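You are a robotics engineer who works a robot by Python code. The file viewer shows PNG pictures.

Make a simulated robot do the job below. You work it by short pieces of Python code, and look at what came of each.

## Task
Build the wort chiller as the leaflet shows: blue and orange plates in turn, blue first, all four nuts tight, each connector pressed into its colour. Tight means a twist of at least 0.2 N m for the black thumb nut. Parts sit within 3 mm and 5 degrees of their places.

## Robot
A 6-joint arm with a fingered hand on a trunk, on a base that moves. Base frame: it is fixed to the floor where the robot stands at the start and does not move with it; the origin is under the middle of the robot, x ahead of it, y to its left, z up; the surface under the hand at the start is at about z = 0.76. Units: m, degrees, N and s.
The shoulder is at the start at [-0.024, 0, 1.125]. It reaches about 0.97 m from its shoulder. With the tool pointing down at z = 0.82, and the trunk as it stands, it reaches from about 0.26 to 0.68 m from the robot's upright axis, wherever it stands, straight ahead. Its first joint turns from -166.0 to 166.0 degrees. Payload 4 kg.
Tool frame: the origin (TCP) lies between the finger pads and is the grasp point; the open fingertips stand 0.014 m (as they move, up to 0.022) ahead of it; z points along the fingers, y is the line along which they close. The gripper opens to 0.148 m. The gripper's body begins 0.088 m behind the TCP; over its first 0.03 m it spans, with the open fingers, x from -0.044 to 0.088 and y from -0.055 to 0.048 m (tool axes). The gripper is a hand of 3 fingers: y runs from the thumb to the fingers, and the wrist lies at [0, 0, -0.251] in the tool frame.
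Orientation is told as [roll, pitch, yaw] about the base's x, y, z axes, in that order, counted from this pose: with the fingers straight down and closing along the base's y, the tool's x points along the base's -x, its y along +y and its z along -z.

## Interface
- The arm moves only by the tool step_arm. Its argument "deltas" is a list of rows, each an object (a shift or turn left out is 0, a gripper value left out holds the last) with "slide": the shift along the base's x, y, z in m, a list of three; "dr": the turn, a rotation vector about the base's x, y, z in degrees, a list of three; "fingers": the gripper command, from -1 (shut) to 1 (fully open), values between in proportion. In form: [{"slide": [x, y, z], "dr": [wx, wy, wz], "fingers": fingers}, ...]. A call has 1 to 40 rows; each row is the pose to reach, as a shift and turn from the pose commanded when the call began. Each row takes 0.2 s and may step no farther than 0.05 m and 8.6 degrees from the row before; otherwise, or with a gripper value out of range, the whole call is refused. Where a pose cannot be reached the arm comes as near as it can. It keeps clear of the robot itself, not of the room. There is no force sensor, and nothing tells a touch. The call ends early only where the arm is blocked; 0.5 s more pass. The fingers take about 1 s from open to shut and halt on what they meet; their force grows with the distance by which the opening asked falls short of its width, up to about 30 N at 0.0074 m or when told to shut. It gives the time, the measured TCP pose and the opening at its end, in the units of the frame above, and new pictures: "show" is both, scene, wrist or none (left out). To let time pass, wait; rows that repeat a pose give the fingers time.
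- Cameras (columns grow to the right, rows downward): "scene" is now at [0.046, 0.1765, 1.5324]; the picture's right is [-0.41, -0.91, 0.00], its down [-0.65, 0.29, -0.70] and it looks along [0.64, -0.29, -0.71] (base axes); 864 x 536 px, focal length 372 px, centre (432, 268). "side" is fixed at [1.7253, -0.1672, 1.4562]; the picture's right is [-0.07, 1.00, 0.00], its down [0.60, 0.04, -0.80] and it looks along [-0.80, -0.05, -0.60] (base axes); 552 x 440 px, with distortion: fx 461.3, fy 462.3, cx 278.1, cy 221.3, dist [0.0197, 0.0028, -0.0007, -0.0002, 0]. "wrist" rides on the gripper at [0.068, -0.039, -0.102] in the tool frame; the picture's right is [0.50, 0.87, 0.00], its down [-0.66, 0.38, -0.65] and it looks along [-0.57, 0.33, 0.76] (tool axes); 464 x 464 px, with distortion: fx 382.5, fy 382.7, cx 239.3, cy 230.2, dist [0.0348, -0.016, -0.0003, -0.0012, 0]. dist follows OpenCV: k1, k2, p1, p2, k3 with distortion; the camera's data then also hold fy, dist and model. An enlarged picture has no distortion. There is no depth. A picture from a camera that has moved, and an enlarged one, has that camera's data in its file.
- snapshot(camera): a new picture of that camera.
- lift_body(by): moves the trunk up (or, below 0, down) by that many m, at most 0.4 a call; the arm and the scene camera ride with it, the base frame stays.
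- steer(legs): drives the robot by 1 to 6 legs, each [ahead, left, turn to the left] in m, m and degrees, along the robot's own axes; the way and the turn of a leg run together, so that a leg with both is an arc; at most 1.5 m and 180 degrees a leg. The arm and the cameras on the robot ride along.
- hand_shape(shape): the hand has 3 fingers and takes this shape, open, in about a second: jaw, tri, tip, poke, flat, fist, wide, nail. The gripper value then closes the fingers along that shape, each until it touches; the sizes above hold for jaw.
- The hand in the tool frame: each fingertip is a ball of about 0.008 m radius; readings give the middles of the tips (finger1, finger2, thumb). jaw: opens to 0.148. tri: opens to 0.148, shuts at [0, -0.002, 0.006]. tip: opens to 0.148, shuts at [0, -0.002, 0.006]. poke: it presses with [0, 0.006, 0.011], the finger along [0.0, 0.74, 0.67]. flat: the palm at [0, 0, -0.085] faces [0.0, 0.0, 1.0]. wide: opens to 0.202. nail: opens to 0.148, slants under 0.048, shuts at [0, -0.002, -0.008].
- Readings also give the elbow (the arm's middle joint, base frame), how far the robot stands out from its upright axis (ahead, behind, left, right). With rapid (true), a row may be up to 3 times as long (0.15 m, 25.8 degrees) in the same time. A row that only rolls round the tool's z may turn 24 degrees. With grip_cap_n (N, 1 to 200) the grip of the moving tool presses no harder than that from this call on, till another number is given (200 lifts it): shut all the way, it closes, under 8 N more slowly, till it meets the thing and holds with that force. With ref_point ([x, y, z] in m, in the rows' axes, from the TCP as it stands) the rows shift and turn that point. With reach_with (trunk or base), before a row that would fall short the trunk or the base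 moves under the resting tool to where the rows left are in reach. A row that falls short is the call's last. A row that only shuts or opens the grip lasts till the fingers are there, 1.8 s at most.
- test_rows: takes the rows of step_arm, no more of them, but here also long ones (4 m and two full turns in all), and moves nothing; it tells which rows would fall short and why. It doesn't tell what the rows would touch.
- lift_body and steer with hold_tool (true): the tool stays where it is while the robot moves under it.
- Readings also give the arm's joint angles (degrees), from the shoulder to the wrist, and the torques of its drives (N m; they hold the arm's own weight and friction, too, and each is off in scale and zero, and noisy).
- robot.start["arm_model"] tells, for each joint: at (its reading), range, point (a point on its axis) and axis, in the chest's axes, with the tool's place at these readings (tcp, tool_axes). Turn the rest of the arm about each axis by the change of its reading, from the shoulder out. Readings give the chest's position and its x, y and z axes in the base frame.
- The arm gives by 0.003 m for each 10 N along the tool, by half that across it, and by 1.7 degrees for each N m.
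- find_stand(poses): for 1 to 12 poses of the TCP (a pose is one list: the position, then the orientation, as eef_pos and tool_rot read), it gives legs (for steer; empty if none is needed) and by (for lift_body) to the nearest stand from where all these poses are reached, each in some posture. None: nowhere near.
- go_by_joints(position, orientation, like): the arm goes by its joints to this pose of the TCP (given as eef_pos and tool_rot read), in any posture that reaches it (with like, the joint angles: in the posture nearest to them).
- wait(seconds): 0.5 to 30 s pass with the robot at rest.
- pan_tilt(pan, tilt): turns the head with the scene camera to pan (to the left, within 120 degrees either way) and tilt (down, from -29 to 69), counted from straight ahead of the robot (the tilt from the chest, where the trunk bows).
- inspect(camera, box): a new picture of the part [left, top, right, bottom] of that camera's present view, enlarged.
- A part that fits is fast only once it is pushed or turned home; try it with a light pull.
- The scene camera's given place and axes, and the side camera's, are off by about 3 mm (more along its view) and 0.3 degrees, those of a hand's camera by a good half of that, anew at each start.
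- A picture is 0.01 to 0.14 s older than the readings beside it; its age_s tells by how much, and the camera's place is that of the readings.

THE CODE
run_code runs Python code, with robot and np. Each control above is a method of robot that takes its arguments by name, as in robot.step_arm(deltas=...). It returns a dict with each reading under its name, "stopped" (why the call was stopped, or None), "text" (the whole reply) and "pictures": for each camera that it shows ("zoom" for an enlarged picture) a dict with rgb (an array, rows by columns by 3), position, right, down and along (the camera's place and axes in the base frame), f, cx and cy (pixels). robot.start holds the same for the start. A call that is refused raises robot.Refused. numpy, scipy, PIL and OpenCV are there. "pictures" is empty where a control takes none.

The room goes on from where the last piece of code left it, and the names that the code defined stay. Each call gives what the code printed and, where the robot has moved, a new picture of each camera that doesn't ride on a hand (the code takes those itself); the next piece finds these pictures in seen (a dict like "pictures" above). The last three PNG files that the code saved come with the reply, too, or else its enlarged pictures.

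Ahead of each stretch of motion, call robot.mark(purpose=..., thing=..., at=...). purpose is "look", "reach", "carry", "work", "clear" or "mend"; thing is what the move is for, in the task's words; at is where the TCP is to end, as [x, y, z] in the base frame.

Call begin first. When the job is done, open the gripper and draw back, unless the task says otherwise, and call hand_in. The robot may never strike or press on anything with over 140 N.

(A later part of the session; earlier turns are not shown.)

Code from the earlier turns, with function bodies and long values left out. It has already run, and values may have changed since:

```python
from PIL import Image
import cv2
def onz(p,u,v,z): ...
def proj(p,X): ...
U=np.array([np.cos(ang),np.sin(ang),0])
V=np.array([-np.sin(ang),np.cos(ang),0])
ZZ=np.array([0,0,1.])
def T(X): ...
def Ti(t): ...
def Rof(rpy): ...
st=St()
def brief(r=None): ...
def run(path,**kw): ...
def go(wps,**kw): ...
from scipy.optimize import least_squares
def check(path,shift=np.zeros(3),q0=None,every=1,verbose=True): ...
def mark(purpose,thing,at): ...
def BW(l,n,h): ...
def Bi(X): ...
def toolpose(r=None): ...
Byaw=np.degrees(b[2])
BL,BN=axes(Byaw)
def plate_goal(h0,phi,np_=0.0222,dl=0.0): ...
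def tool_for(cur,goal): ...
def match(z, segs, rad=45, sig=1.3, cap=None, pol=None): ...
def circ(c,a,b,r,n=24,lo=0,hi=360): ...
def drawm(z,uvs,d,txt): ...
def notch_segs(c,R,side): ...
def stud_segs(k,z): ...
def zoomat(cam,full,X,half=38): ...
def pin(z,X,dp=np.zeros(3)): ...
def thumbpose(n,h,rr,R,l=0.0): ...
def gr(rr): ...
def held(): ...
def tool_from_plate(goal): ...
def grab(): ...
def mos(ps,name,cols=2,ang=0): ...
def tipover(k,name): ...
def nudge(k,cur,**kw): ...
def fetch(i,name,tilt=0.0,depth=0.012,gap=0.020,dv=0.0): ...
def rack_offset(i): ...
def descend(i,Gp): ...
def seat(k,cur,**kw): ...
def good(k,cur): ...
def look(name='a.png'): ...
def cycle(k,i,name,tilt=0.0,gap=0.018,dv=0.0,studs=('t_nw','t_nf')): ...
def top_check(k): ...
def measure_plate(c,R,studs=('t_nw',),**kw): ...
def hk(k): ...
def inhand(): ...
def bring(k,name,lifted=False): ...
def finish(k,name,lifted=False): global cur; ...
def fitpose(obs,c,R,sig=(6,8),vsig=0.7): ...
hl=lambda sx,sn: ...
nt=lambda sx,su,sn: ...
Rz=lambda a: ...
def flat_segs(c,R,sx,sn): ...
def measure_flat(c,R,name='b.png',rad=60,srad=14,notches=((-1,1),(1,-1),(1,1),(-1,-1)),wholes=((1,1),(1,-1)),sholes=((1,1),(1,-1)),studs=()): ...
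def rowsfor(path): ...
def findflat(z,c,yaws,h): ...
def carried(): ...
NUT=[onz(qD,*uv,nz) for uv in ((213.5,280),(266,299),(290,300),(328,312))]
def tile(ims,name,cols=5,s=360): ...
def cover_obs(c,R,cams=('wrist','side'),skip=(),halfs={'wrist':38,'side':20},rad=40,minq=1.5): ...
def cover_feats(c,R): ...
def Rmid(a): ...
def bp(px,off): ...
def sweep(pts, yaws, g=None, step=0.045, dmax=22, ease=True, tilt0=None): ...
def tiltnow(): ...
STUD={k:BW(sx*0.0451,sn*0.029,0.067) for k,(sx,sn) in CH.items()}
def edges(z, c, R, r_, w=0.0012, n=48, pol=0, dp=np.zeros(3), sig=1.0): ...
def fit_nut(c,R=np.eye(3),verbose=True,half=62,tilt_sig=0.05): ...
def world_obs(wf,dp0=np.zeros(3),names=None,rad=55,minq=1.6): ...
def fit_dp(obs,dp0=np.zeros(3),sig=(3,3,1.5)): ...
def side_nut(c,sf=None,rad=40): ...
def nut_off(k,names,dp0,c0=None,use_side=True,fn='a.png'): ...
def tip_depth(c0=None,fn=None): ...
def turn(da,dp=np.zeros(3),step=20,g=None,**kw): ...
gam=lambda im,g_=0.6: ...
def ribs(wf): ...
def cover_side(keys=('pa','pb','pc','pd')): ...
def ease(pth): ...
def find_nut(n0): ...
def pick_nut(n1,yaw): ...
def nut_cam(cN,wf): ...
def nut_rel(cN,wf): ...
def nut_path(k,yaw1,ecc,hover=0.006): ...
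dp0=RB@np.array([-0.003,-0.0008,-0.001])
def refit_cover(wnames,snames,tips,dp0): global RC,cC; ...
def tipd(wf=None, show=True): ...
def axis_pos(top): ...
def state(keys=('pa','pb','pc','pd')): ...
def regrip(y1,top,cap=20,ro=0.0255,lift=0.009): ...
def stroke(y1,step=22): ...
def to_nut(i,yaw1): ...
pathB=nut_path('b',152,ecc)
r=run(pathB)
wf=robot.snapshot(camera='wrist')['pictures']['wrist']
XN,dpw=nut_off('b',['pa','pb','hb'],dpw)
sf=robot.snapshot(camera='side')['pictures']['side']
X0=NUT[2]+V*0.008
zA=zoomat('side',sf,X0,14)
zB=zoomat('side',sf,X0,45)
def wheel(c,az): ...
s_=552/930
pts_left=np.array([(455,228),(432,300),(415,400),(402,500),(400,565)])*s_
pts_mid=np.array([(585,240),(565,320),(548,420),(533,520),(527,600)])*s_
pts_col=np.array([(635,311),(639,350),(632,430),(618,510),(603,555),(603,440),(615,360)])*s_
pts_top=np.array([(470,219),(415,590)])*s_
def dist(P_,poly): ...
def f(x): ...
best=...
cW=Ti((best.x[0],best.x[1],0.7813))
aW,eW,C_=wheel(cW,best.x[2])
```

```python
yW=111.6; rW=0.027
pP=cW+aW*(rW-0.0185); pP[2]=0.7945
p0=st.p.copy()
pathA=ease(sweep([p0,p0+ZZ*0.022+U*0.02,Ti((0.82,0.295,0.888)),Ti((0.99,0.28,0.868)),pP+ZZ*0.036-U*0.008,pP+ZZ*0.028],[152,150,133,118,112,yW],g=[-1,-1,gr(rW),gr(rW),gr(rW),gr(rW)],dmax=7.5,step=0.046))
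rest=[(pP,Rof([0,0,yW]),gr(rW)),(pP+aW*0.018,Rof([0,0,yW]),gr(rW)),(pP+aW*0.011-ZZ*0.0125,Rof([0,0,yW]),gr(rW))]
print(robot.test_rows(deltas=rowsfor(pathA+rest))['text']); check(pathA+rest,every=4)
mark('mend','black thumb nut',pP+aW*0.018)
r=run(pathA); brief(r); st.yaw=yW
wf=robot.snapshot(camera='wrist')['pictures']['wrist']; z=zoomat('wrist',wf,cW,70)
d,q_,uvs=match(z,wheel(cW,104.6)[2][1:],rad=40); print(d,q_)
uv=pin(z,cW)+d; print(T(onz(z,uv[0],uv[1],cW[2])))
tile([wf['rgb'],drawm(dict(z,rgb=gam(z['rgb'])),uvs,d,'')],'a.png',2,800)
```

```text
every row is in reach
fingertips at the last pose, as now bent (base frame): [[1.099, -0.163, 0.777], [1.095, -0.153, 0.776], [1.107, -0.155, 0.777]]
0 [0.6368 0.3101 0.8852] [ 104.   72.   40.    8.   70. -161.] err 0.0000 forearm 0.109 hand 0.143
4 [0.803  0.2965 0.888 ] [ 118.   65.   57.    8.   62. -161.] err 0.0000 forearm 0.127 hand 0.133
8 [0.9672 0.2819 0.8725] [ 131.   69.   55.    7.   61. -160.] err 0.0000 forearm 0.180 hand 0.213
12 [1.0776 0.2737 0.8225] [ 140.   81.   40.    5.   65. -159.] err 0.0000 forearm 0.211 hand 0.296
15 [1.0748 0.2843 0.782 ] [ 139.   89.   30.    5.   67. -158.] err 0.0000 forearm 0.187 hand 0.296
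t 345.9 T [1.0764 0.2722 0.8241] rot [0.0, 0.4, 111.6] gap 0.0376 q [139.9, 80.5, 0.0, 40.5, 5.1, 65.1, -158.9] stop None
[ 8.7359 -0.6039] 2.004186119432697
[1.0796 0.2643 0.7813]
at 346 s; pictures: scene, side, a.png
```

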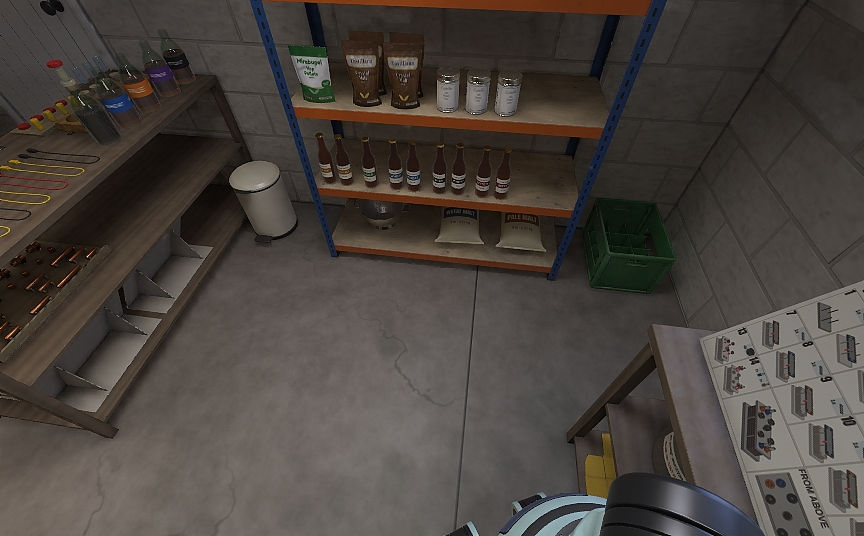

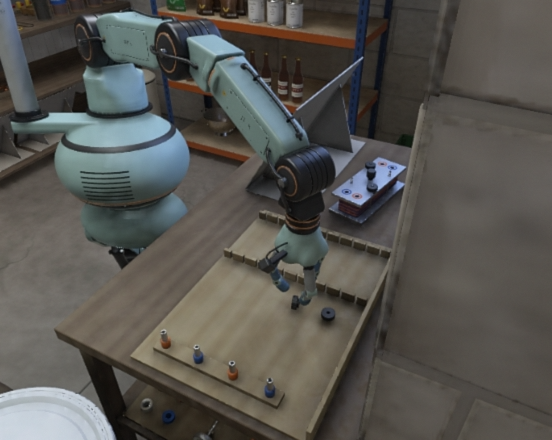

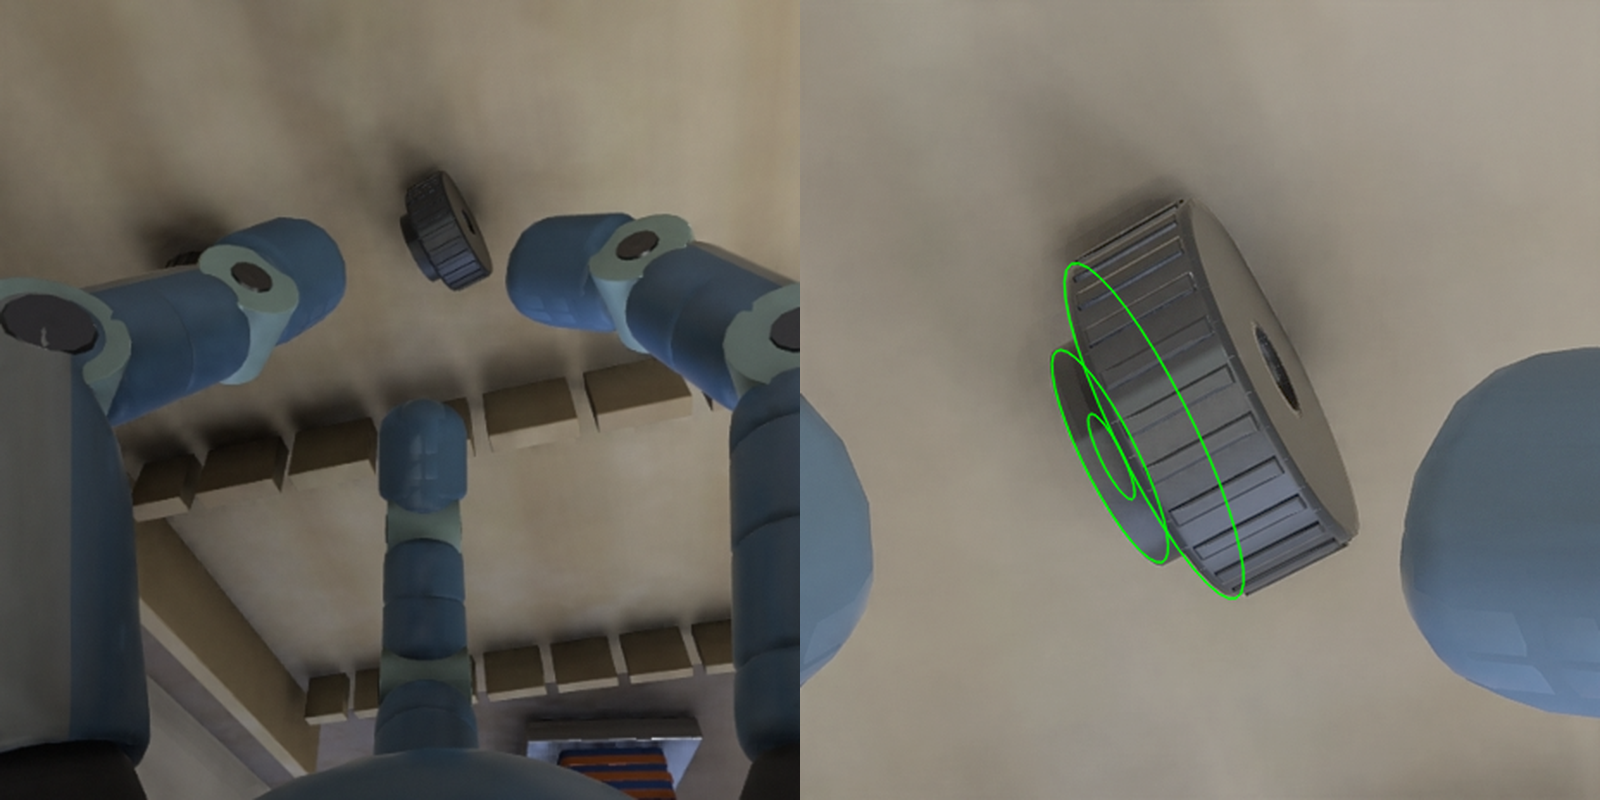

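```python
pP=pP+U*0.001-V*0.0005
r=go([(pP+ZZ*0.006,None,None,2),(pP,None,None,1),(pP+aW*0.006,None,None,1),(pP+aW*0.018,None,None,5)]); brief(r)
wf=robot.snapshot(camera='wrist')['pictures']['wrist']; sf=robot.snapshot(camera='side')['pictures']['side']
tile([wf['rgb'],gam(zoomat('side',sf,cW+aW*0.02,30)['rgb'],0.7)],'a.png',2,800)
```

```text
t 348.1 T [1.0732 0.292  0.7961] rot [-0.1, 0.4, 111.6] gap 0.0376 q [138.9, 90.5, 0.0, 24.0, 4.9, 71.4, -157.3] stop None
at 348 s; pictures: scene, side, a.png
```

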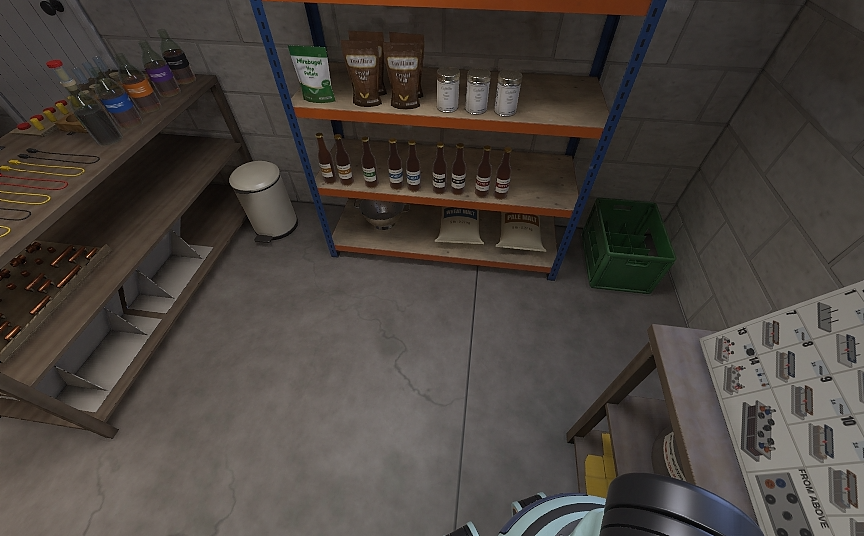

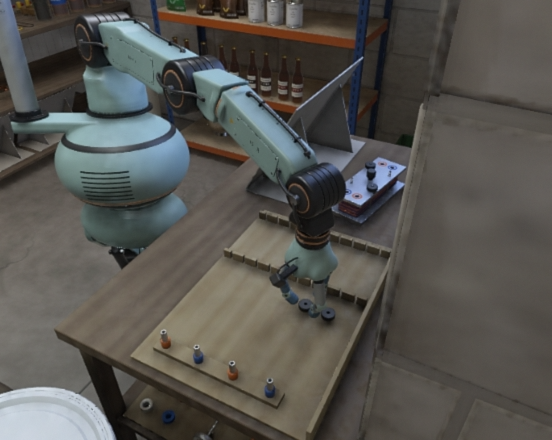

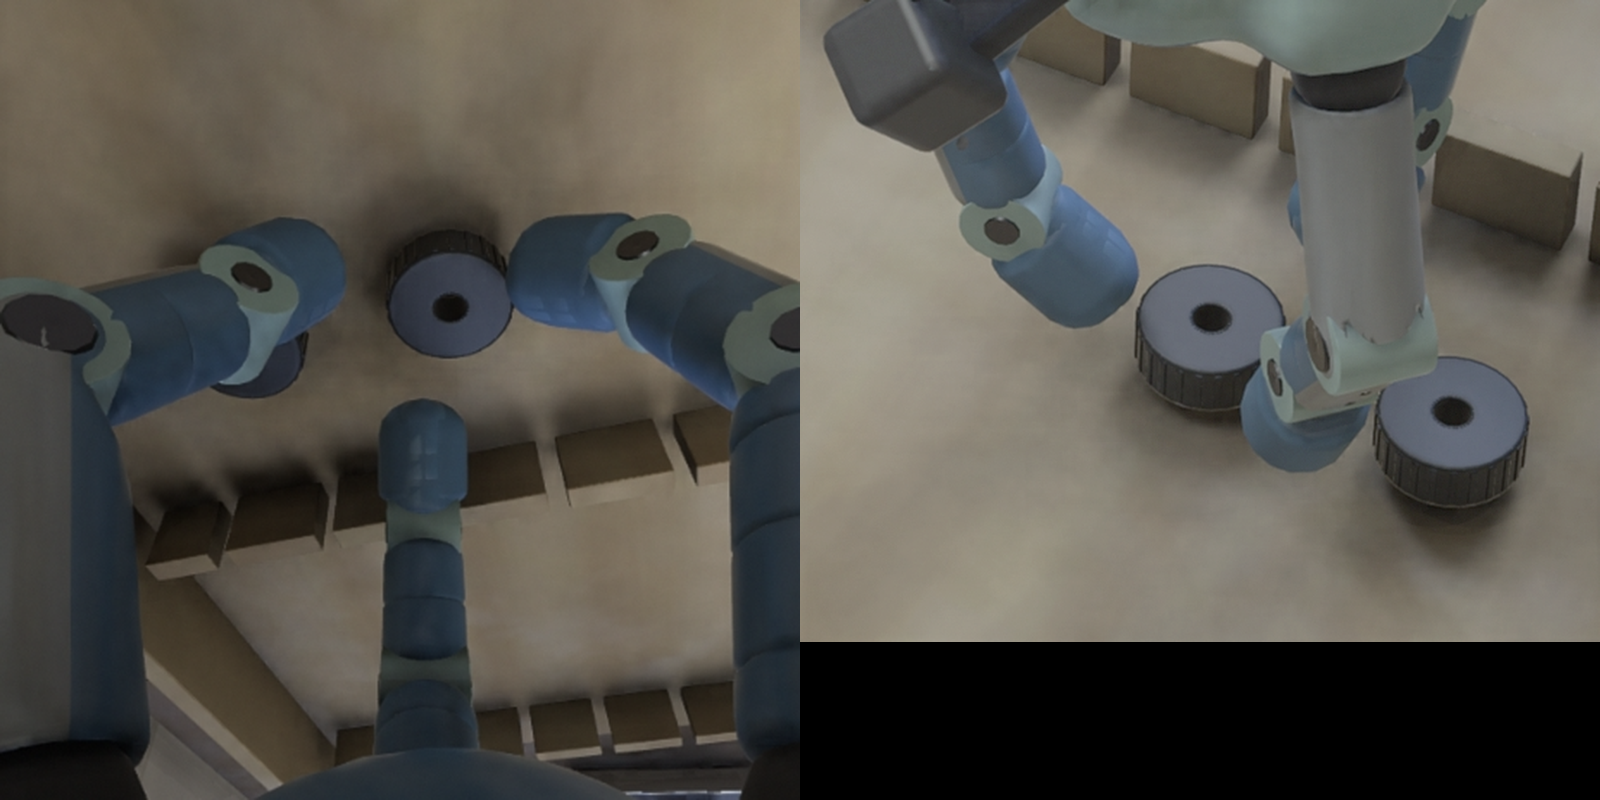

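```python
n1,im,wf=find_nut(cW+aW*0.021)
def pick_nut(n1,yaw,via=True):
    pg=n1+U*0.0008; pg[2]=0.7819
    r=go([(pg+ZZ*0.009,Rof([0,0,yaw]),None,0.02),(pg,None,None,2)]); brief(r); print(r['joint torques'])
    r=go([(None,None,-1,1)],grip_cap_n=11); print(r['finger_gap'],r['fingertips'],r['joint torques'])
    return r
mark('reach','black thumb nut',n1+ZZ*0.002)
r=pick_nut(n1,yW)
pt,Rt=toolpose(); cN,RNu,im0,wf0=fit_nut(pt-ZZ*0.002); print('ecc',nut_rel(cN,wf0)*1e3)
mark('carry','black thumb nut',STUD['b']+ZZ*0.004)
r=go([(st.p+ZZ*0.005,None,None,1),(st.p+ZZ*0.016,None,None,1)]); print(r['finger_gap'],r['fingertips'])
pt,Rt=toolpose(); cN,RNu,im,wf=fit_nut(pt-ZZ*0.002); ecc=nut_rel(cN,wf); print('ecc',ecc*1e3)
tile([im0,im,wf['rgb']],'a.png',3,600)
```

```text
nut [1.0738 0.2847 0.7813] 3.3184237247904655
t 349.0 T [1.0743 0.2856 0.7831] rot [-0.1, 0.4, 111.6] gap 0.0376 q [139.0, 89.5, 0.0, 28.3, 5.1, 68.1, -157.7] stop None
[2.48, -27.96, 0.71, -6.82, -0.06, 0.02, 0.06]
0.0214 [[0.0172, 0.0095, 0.0062], [-0.0151, 0.0076, 0.0053], [-0.0002, -0.0164, 0.0041]] [1.91, -28.67, 0.53, -6.53, -0.01, -0.05, 0.04]
nut fit: inliers 35 / 63 normal deg [ 0.5 -0.9]
ecc [1.9779 2.0294 0.648 ]
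0.0215 [[0.0172, 0.0095, 0.0062], [-0.0151, 0.0076, 0.0053], [-0.0002, -0.0164, 0.0041]]
nut fit: inliers 38 / 55 normal deg [ 0.8 -1.8]
ecc [2.1575 2.037  0.628 ]
at 351 s; pictures: scene, side, a.png
```

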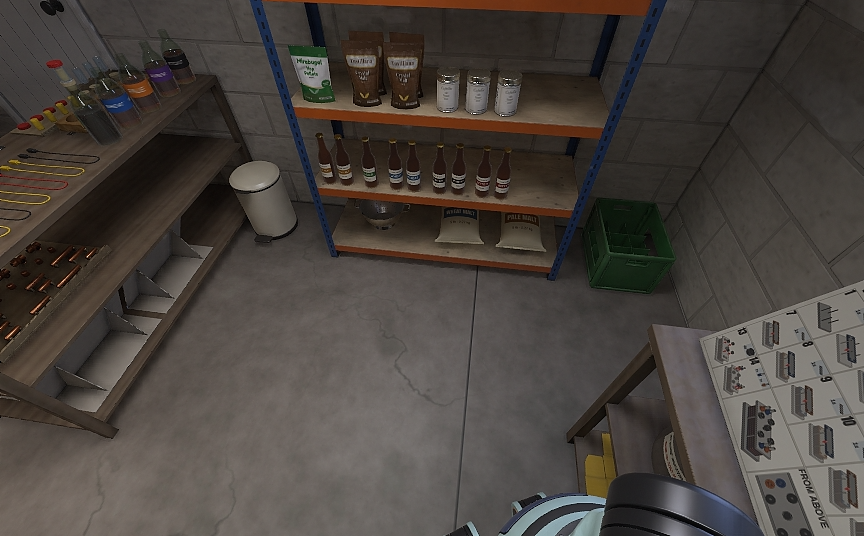

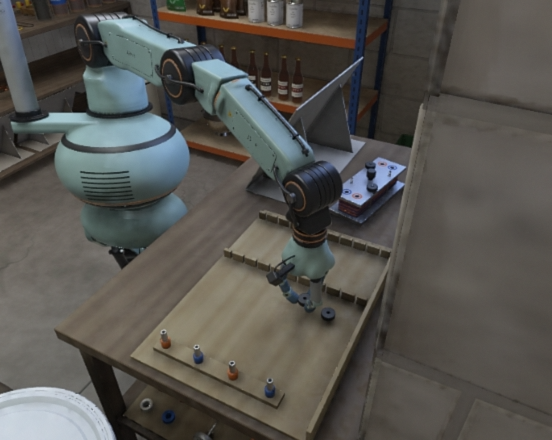

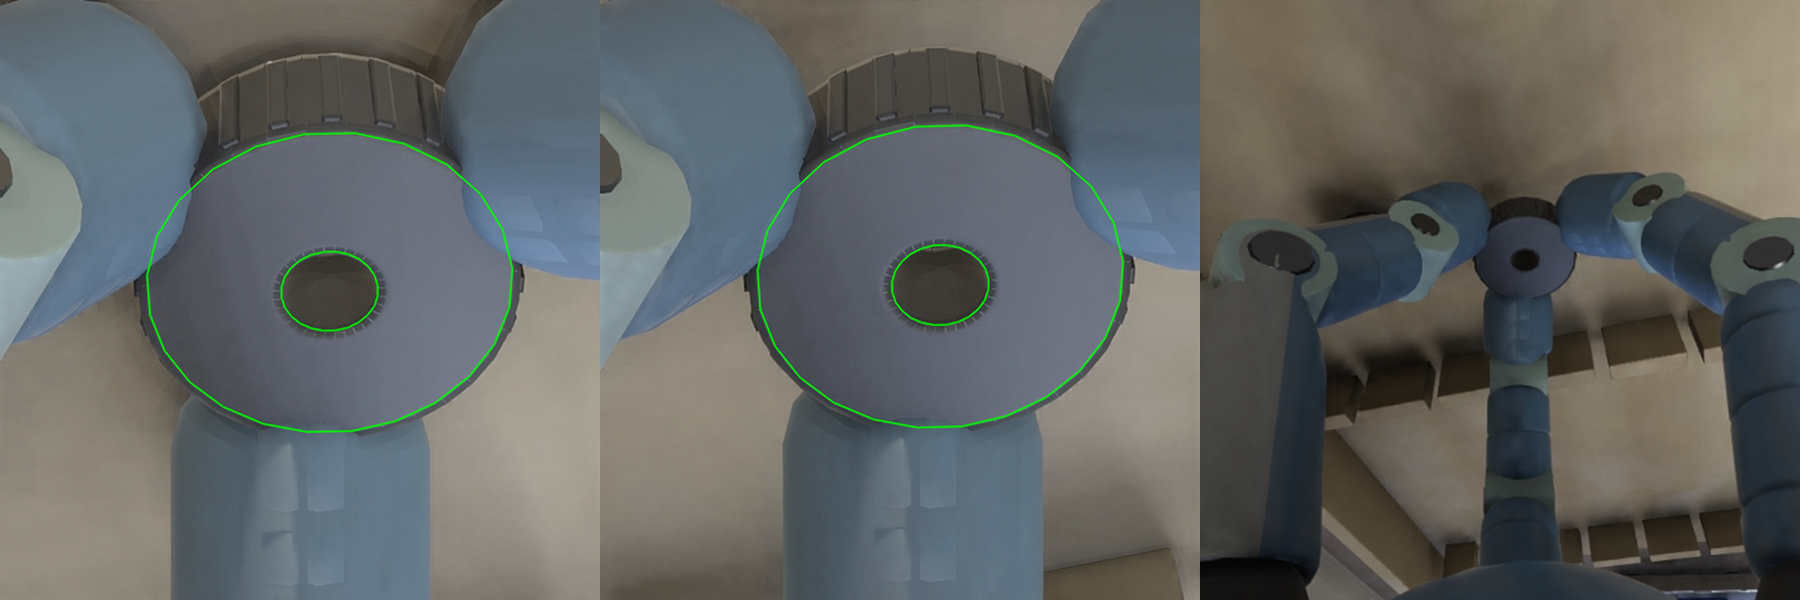

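```python
cC=BW(0.0006,-0.0009,0.0507); RC=Rz(Byaw-0.13)
pathB=nut_path('b',152,ecc)[1:]
r=run(pathB); brief(r); st.yaw=152; print(r['fingertips'],r['joint torques'])
XN,dpw=nut_off('b',['pa','pb','hb'],dp0)
cover_side()
```

```text
t 354.7 T [0.6029 0.3124 0.8634] rot [0.2, -0.2, 151.4] gap 0.0219 q [101.2, 78.9, 0.0, 28.0, 7.9, 74.8, -160.1] stop None
[[0.0178, 0.0102, 0.0053], [-0.0147, 0.009, 0.0054], [-0.0002, -0.0164, 0.0041]] [3.6, -29.32, 0.5, -6.92, 0.01, -0.09, -0.02]
nut fit: inliers 57 / 71 normal deg [ 0.4 -0.1]
dp [-3.1 -1.2 -1.5] {'pa': 3.3, 'pb': 0.3, 'hb': 2.3}
wrist [-2.2  0.5 20.4] both [-2.   0.8 21.1] side miss 0.1 reading [-2.2  0.5 22.2] cmd [-0.   1.7 21.4]
cover ports, mm up {'pa': (1.95, 1.2), 'pb': (0.21, 1.5), 'pc': (0.02, 2.5), 'pd': (-0.06, 2.4)}
at 355 s; pictures: scene, side, a.png
```

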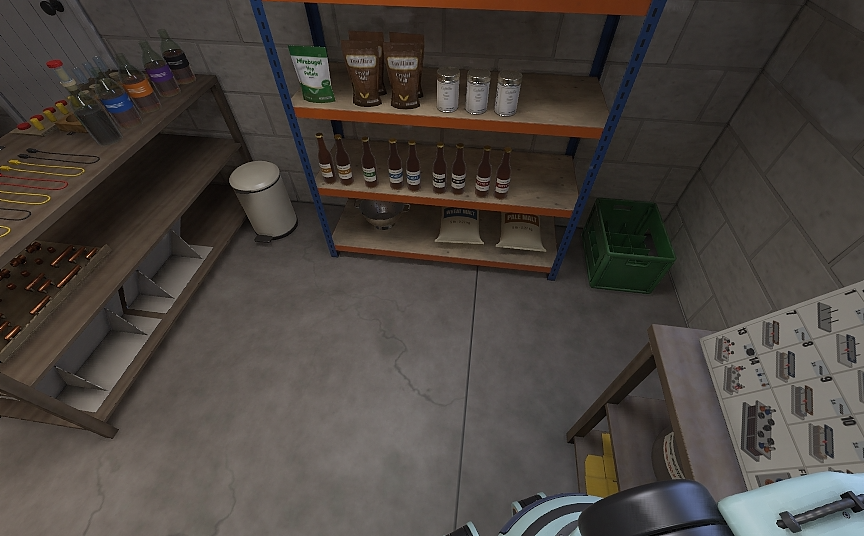

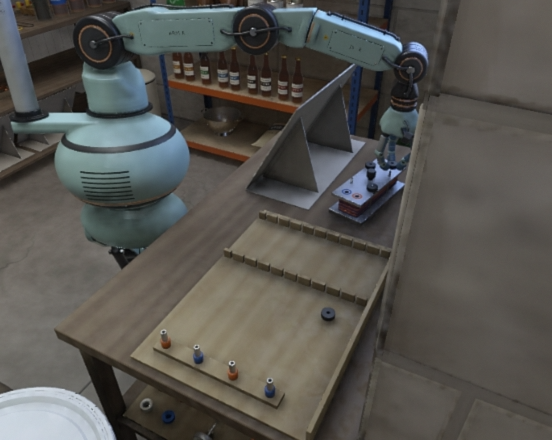

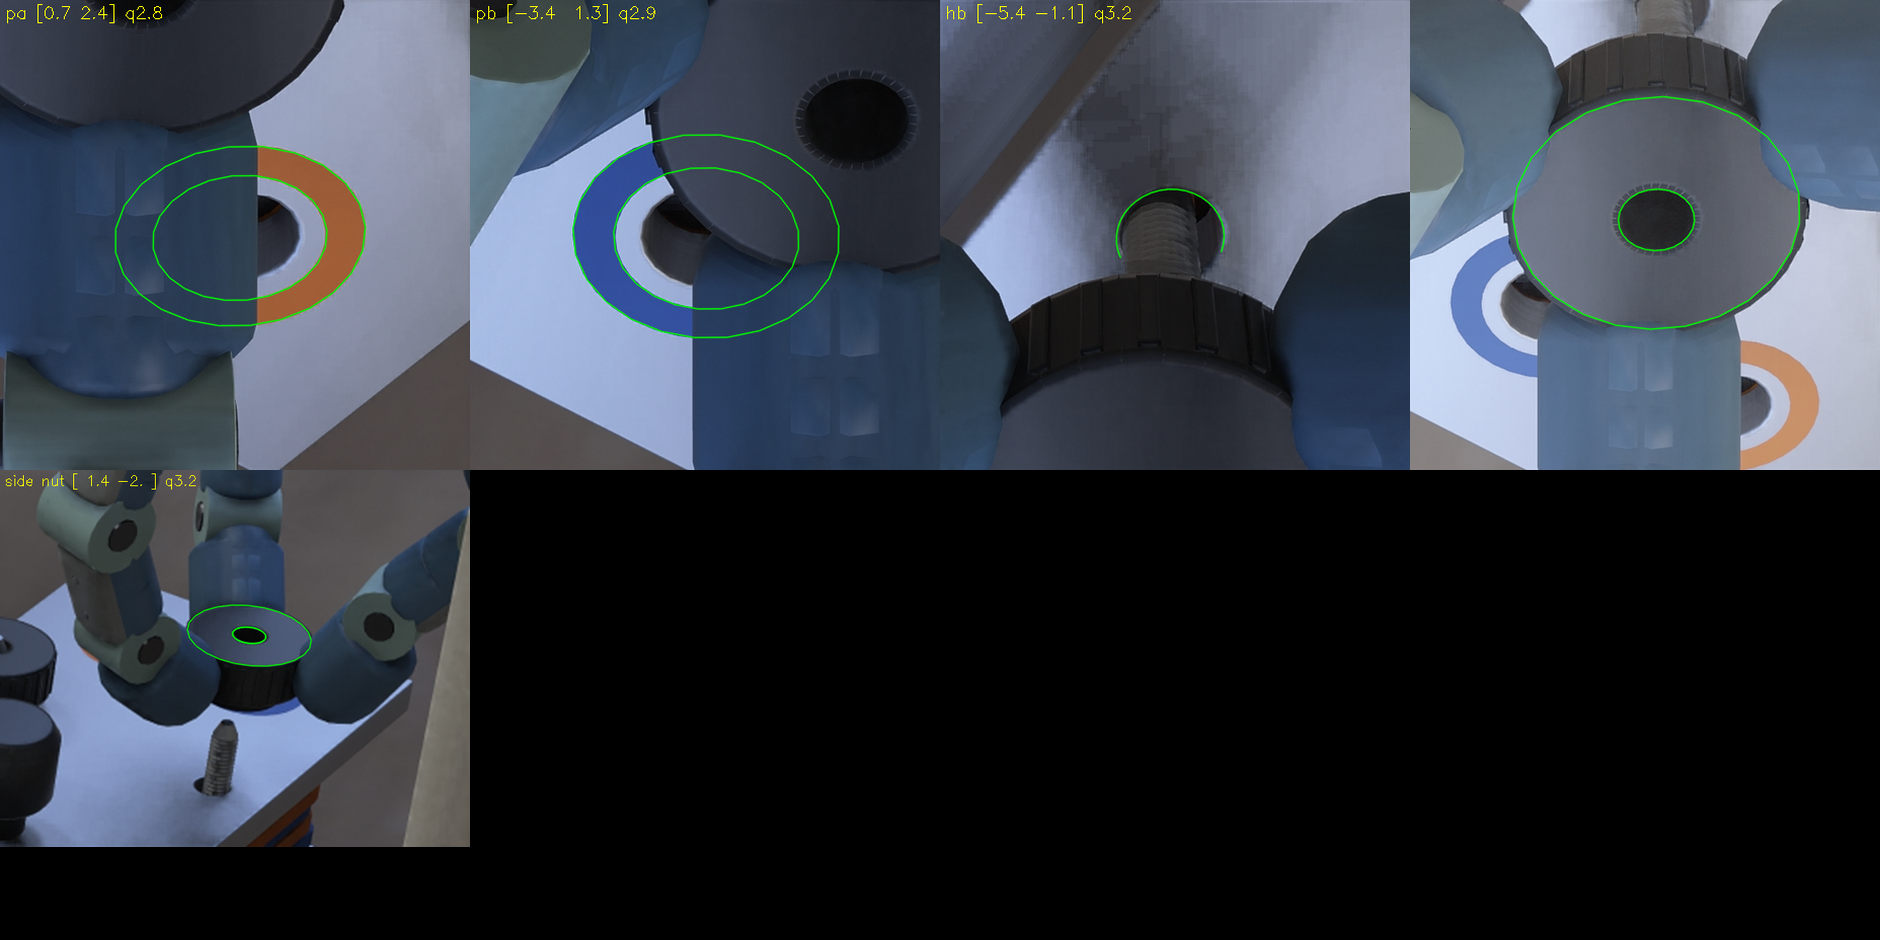

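```python
p1=st.p+BL*0.0018-BN*0.0007
r=go([(p1-ZZ*0.002,None,None,1),(p1-ZZ*0.005,None,None,1),(p1-ZZ*0.0207,None,None,4)]); brief(r); print(r['fingertips'],r['joint torques'],'cmd',(Bi(st.p)-Bi(st.stud))*1e3)
d,a_,b_=state(); tile([a_,b_],'a.png',2,600)
```

```text
t 356.6 T [0.6048 0.3128 0.8431] rot [0.1, -0.2, 151.5] gap 0.022 q [101.2, 79.9, 0.0, 29.4, 8.0, 72.4, -160.4] stop None
[[0.0178, 0.0102, 0.0053], [-0.0147, 0.009, 0.0054], [-0.0002, -0.0164, 0.0041]] [4.95, -26.35, 0.17, -6.3, -0.53, -0.09, 0.06] cmd [1.7918 1.0334 0.728 ]
nut top above tip 1.45 mm
at 357 s; pictures: scene, side, a.png
```

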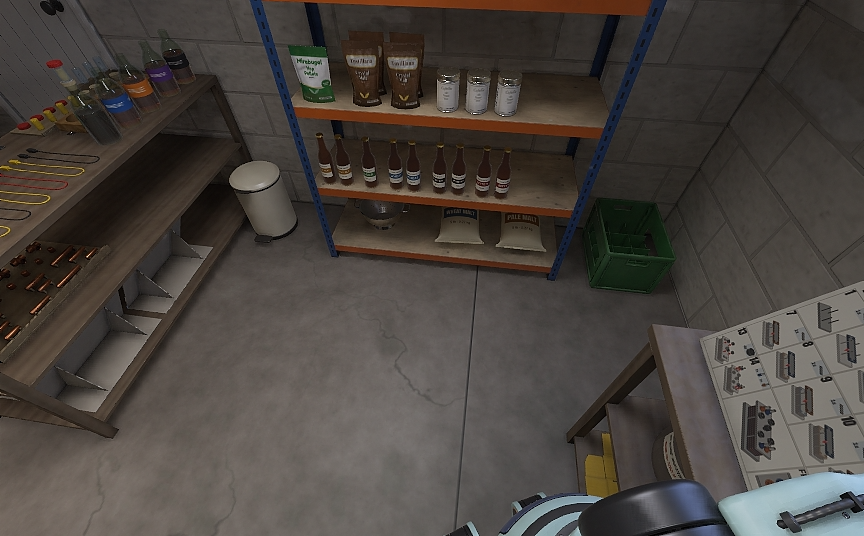

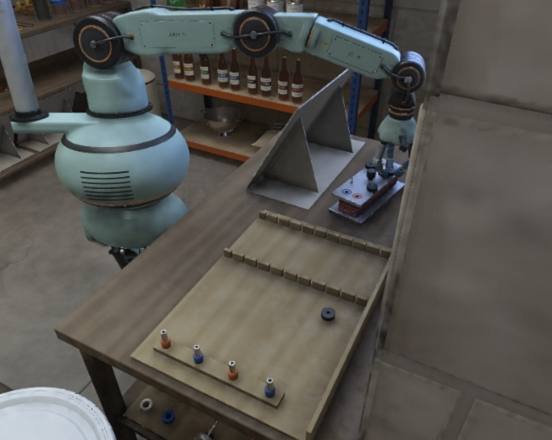

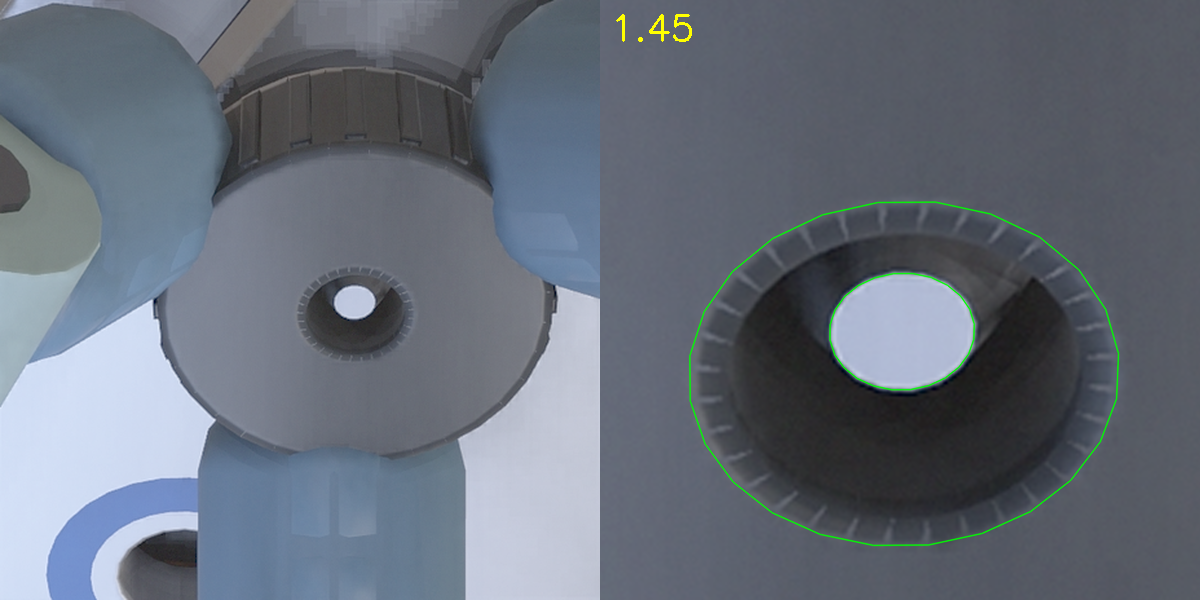

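```python
def first_stroke(y1,ecc):
    y0=st.yaw; n=int(np.ceil((y0-y1)/22)); p0=st.p.copy(); e=np.array([ecc[0],ecc[1],0])
    ax=axis_pos(0); ax[2]=p0[2]; d0=p0-(ax-Rof([0,0,y0])@e); pth=[]
    for i in range(n):
        s=(i+1)/n; R=Rof([0,0,y0+(y1-y0)*s]); pth.append((ax-R@e*(1-0.5*s)+d0*max(0,1-3*s)-ZZ*0.0003*s,R,st.g))
    r=run(pth,rapid=True); st.yaw=y1; print('q6',r['joint angles'][-1],'tq',r['joint torques'],r['fingertips'])
mark('work','black thumb nut',axis_pos(-0.0025))
first_stroke(-175,ecc*0.7); d,a_,b_=state(); A=[a_];B=[b_]
for i in range(2):
    regrip(120,d,cap=15); r=stroke(-175); d,a_,b_=state(); A+=[a_];B+=[b_]
cover_side(('pc','pd'))
tile(A+[np.zeros((10,10,3),np.uint8)]*(4-len(A))+B,'a.png',4,470)
```

```text
q6 166.6 tq [5.06, -27.75, 0.43, -6.5, -0.58, 0.09, 0.16] [[0.0163, 0.0098, 0.005], [-0.0151, 0.0086, 0.0061], [-0.0003, -0.0175, 0.0062]]
nut top above tip 0.55 mm
shut 0.0212 [[0.0149, 0.0093, 0.0059], [-0.0162, 0.0102, 0.0061], [0.0, -0.0179, 0.0048]] tq [2.42, -32.35, 0.31, -9.65, 0.44, -0.74, 0.11] q6 -128.5 pos [3.1 0.2 4.1]
yaw cmd -175.0 read -175.6 q6 166.7 tq [0.54, -32.24, 0.16, -8.27, 0.98, 0.49, 0.03] gap 0.0211 pos [3.6 1.9 2.4]
   [[0.0149, 0.0093, 0.0059], [-0.0162, 0.0093, 0.0066], [0.0, -0.0179, 0.0048]]
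nut top above tip -0.45 mm
shut 0.0202 [[0.0164, 0.0097, 0.0061], [-0.0162, 0.0093, 0.0066], [0.0005, -0.0182, 0.0062]] tq [3.47, -28.37, 0.48, -6.92, -0.1, 0.04, 0.11] q6 -128.6 pos [ 0.9 -0.1  2.7]
yaw cmd -175.0 read -175.3 q6 166.5 tq [4.64, -29.72, 0.34, -7.75, -0.53, 0.01, 0.05] gap 0.0203 pos [0.7 0.8 1.9]
   [[0.0164, 0.0097, 0.0061], [-0.0151, 0.0092, 0.0061], [0.0005, -0.0182, 0.0062]]
nut top above tip -1.15 mm
cover ports, mm up {'pc': (0.0, 2.5), 'pd': (-0.07, 2.4)}
at 377 s; pictures: scene, side, a.png
```

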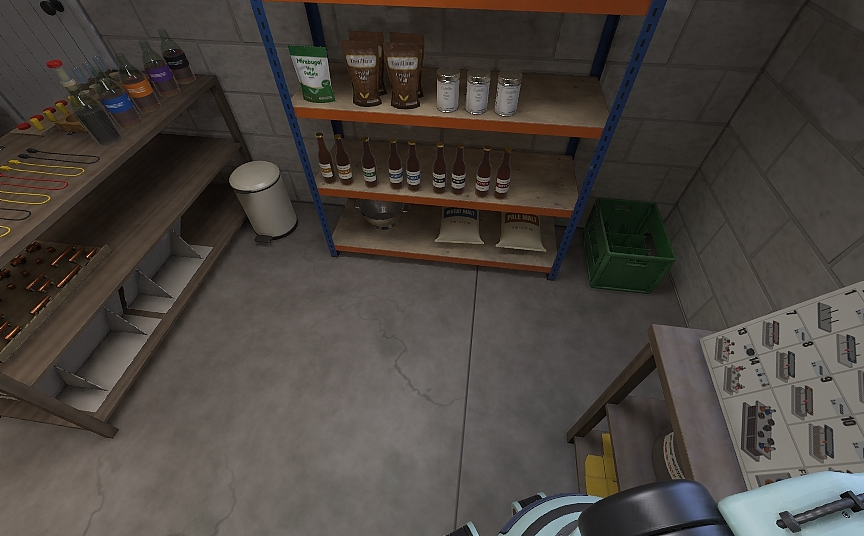

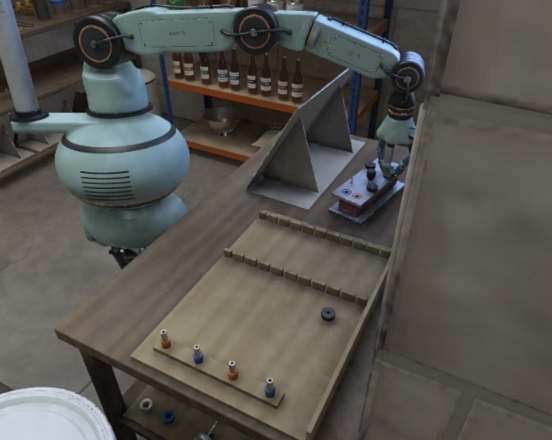

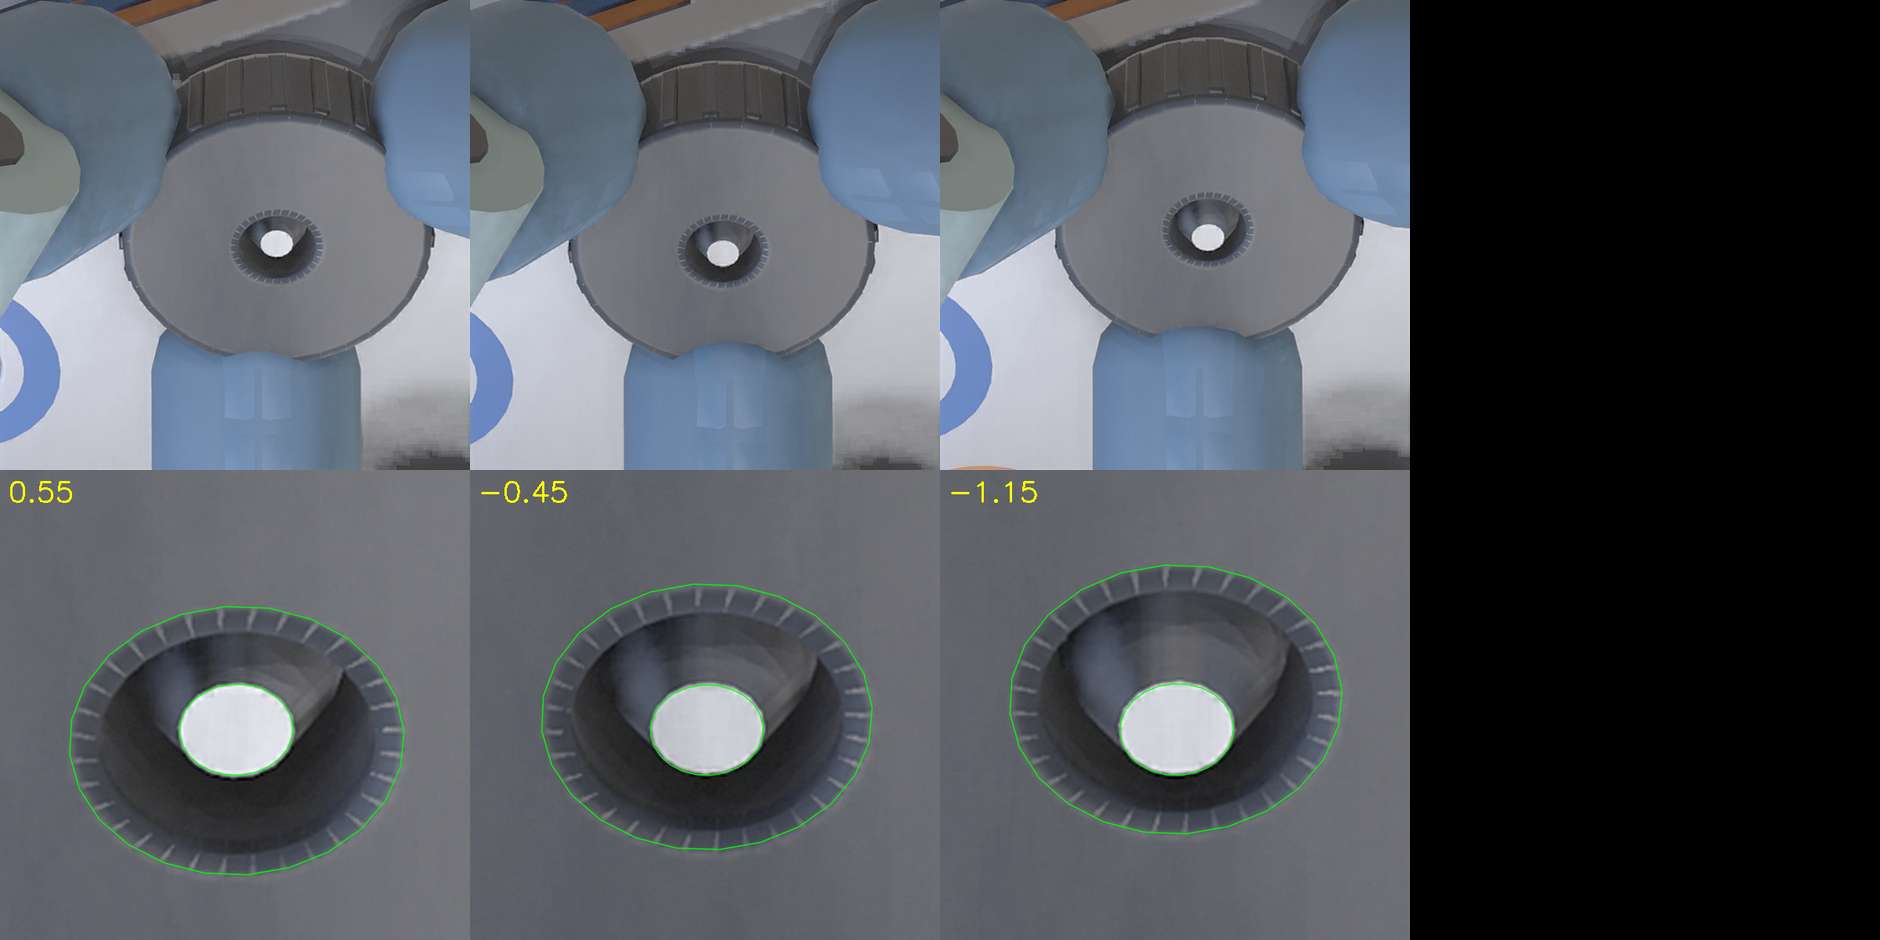

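```python
regrip(120,d,cap=15); r=stroke(-175); d,a_,b_=state(); cover_side(('pc','pd'))
regrip(120,d,cap=25); A=[];B=[]
for y1 in (37.5,-30,-97.5,-150):
    r=stroke(y1,17); d,a_,b_=state(); A+=[a_];B+=[b_]; cover_side(('pc','pd'))
    if r['joint torques'][-1]>0.40: break
tile(A+[np.zeros((10,10,3),np.uint8)]*(4-len(A))+B,'a.png',4,470)
```

```text
shut 0.0221 [[0.0162, 0.0076, 0.0049], [-0.0151, 0.0092, 0.0061], [0.0, -0.0188, 0.0043]] tq [2.51, -29.29, 0.7, -7.51, 0.19, -0.09, 0.06] q6 -128.1 pos [2.3 0.  2.1]
yaw cmd -175.0 read -175.3 q6 166.6 tq [1.67, -30.79, 0.3, -8.71, 0.68, -0.12, 0.11] gap 0.0225 pos [1.  0.1 1. ]
   [[0.0156, 0.0086, 0.0045], [-0.0151, 0.0092, 0.0061], [0.0, -0.0188, 0.0043]]
nut top above tip -2.10 mm
cover ports, mm up {'pc': (0.0, 2.5), 'pd': (-0.07, 2.4)}
shut 0.0197 [[0.0144, 0.0095, 0.0044], [-0.0151, 0.0092, 0.0061], [0.0008, -0.0171, 0.0059]] tq [3.52, -29.75, 0.26, -7.55, 0.01, 0.27, 0.12] q6 -128.6 pos [2.7 0.7 0.1]
yaw cmd 37.5 read 36.9 q6 -46.0 tq [1.26, -31.14, 0.29, -7.87, 0.6, -0.13, 0.14] gap 0.0206 pos [ 3.   0.8 -0.2]
   [[0.0142, 0.0089, 0.0054], [-0.0133, 0.0101, 0.0051], [0.0008, -0.0171, 0.0059]]
nut top above tip -2.25 mm
cover ports, mm up {'pc': (0.0, 2.5), 'pd': (-0.07, 2.4)}
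yaw cmd -30.0 read -30.5 q6 21.6 tq [1.68, -30.65, 0.1, -8.39, 0.85, -0.2, 0.12] gap 0.0206 pos [ 3.1 -0.4  0.2]
   [[0.0151, 0.0087, 0.0055], [-0.0133, 0.0101, 0.0051], [0.0008, -0.0171, 0.0059]]
nut top above tip -2.30 mm
cover ports, mm up {'pc': (-0.01, 2.5), 'pd': (-0.09, 2.4)}
yaw cmd -97.5 read -97.8 q6 89.1 tq [2.01, -30.48, 0.2, -8.19, 0.57, -0.24, 0.24] gap 0.0207 pos [2.6 0.3 0.3]
   [[0.0151, 0.0087, 0.0055], [-0.0126, 0.0112, 0.0051], [-0.0001, -0.0181, 0.0052]]
nut top above tip -2.70 mm
cover ports, mm up {'pc': (0.01, 2.5), 'pd': (-0.11, 2.4)}
yaw cmd -150.0 read -150.3 q6 141.6 tq [3.91, -31.56, 0.33, -9.74, 0.05, -1.22, 0.19] gap 0.0207 pos [ 1.7  0.4 -0.5]
   [[0.0157, 0.007, 0.0048], [-0.0135, 0.01, 0.0057], [0.0003, -0.0173, 0.0055]]
nut top above tip -2.80 mm
cover ports, mm up {'pc': (0.21, 2.5), 'pd': (0.03, 2.4)}
at 395 s; pictures: scene, side, a.png
```

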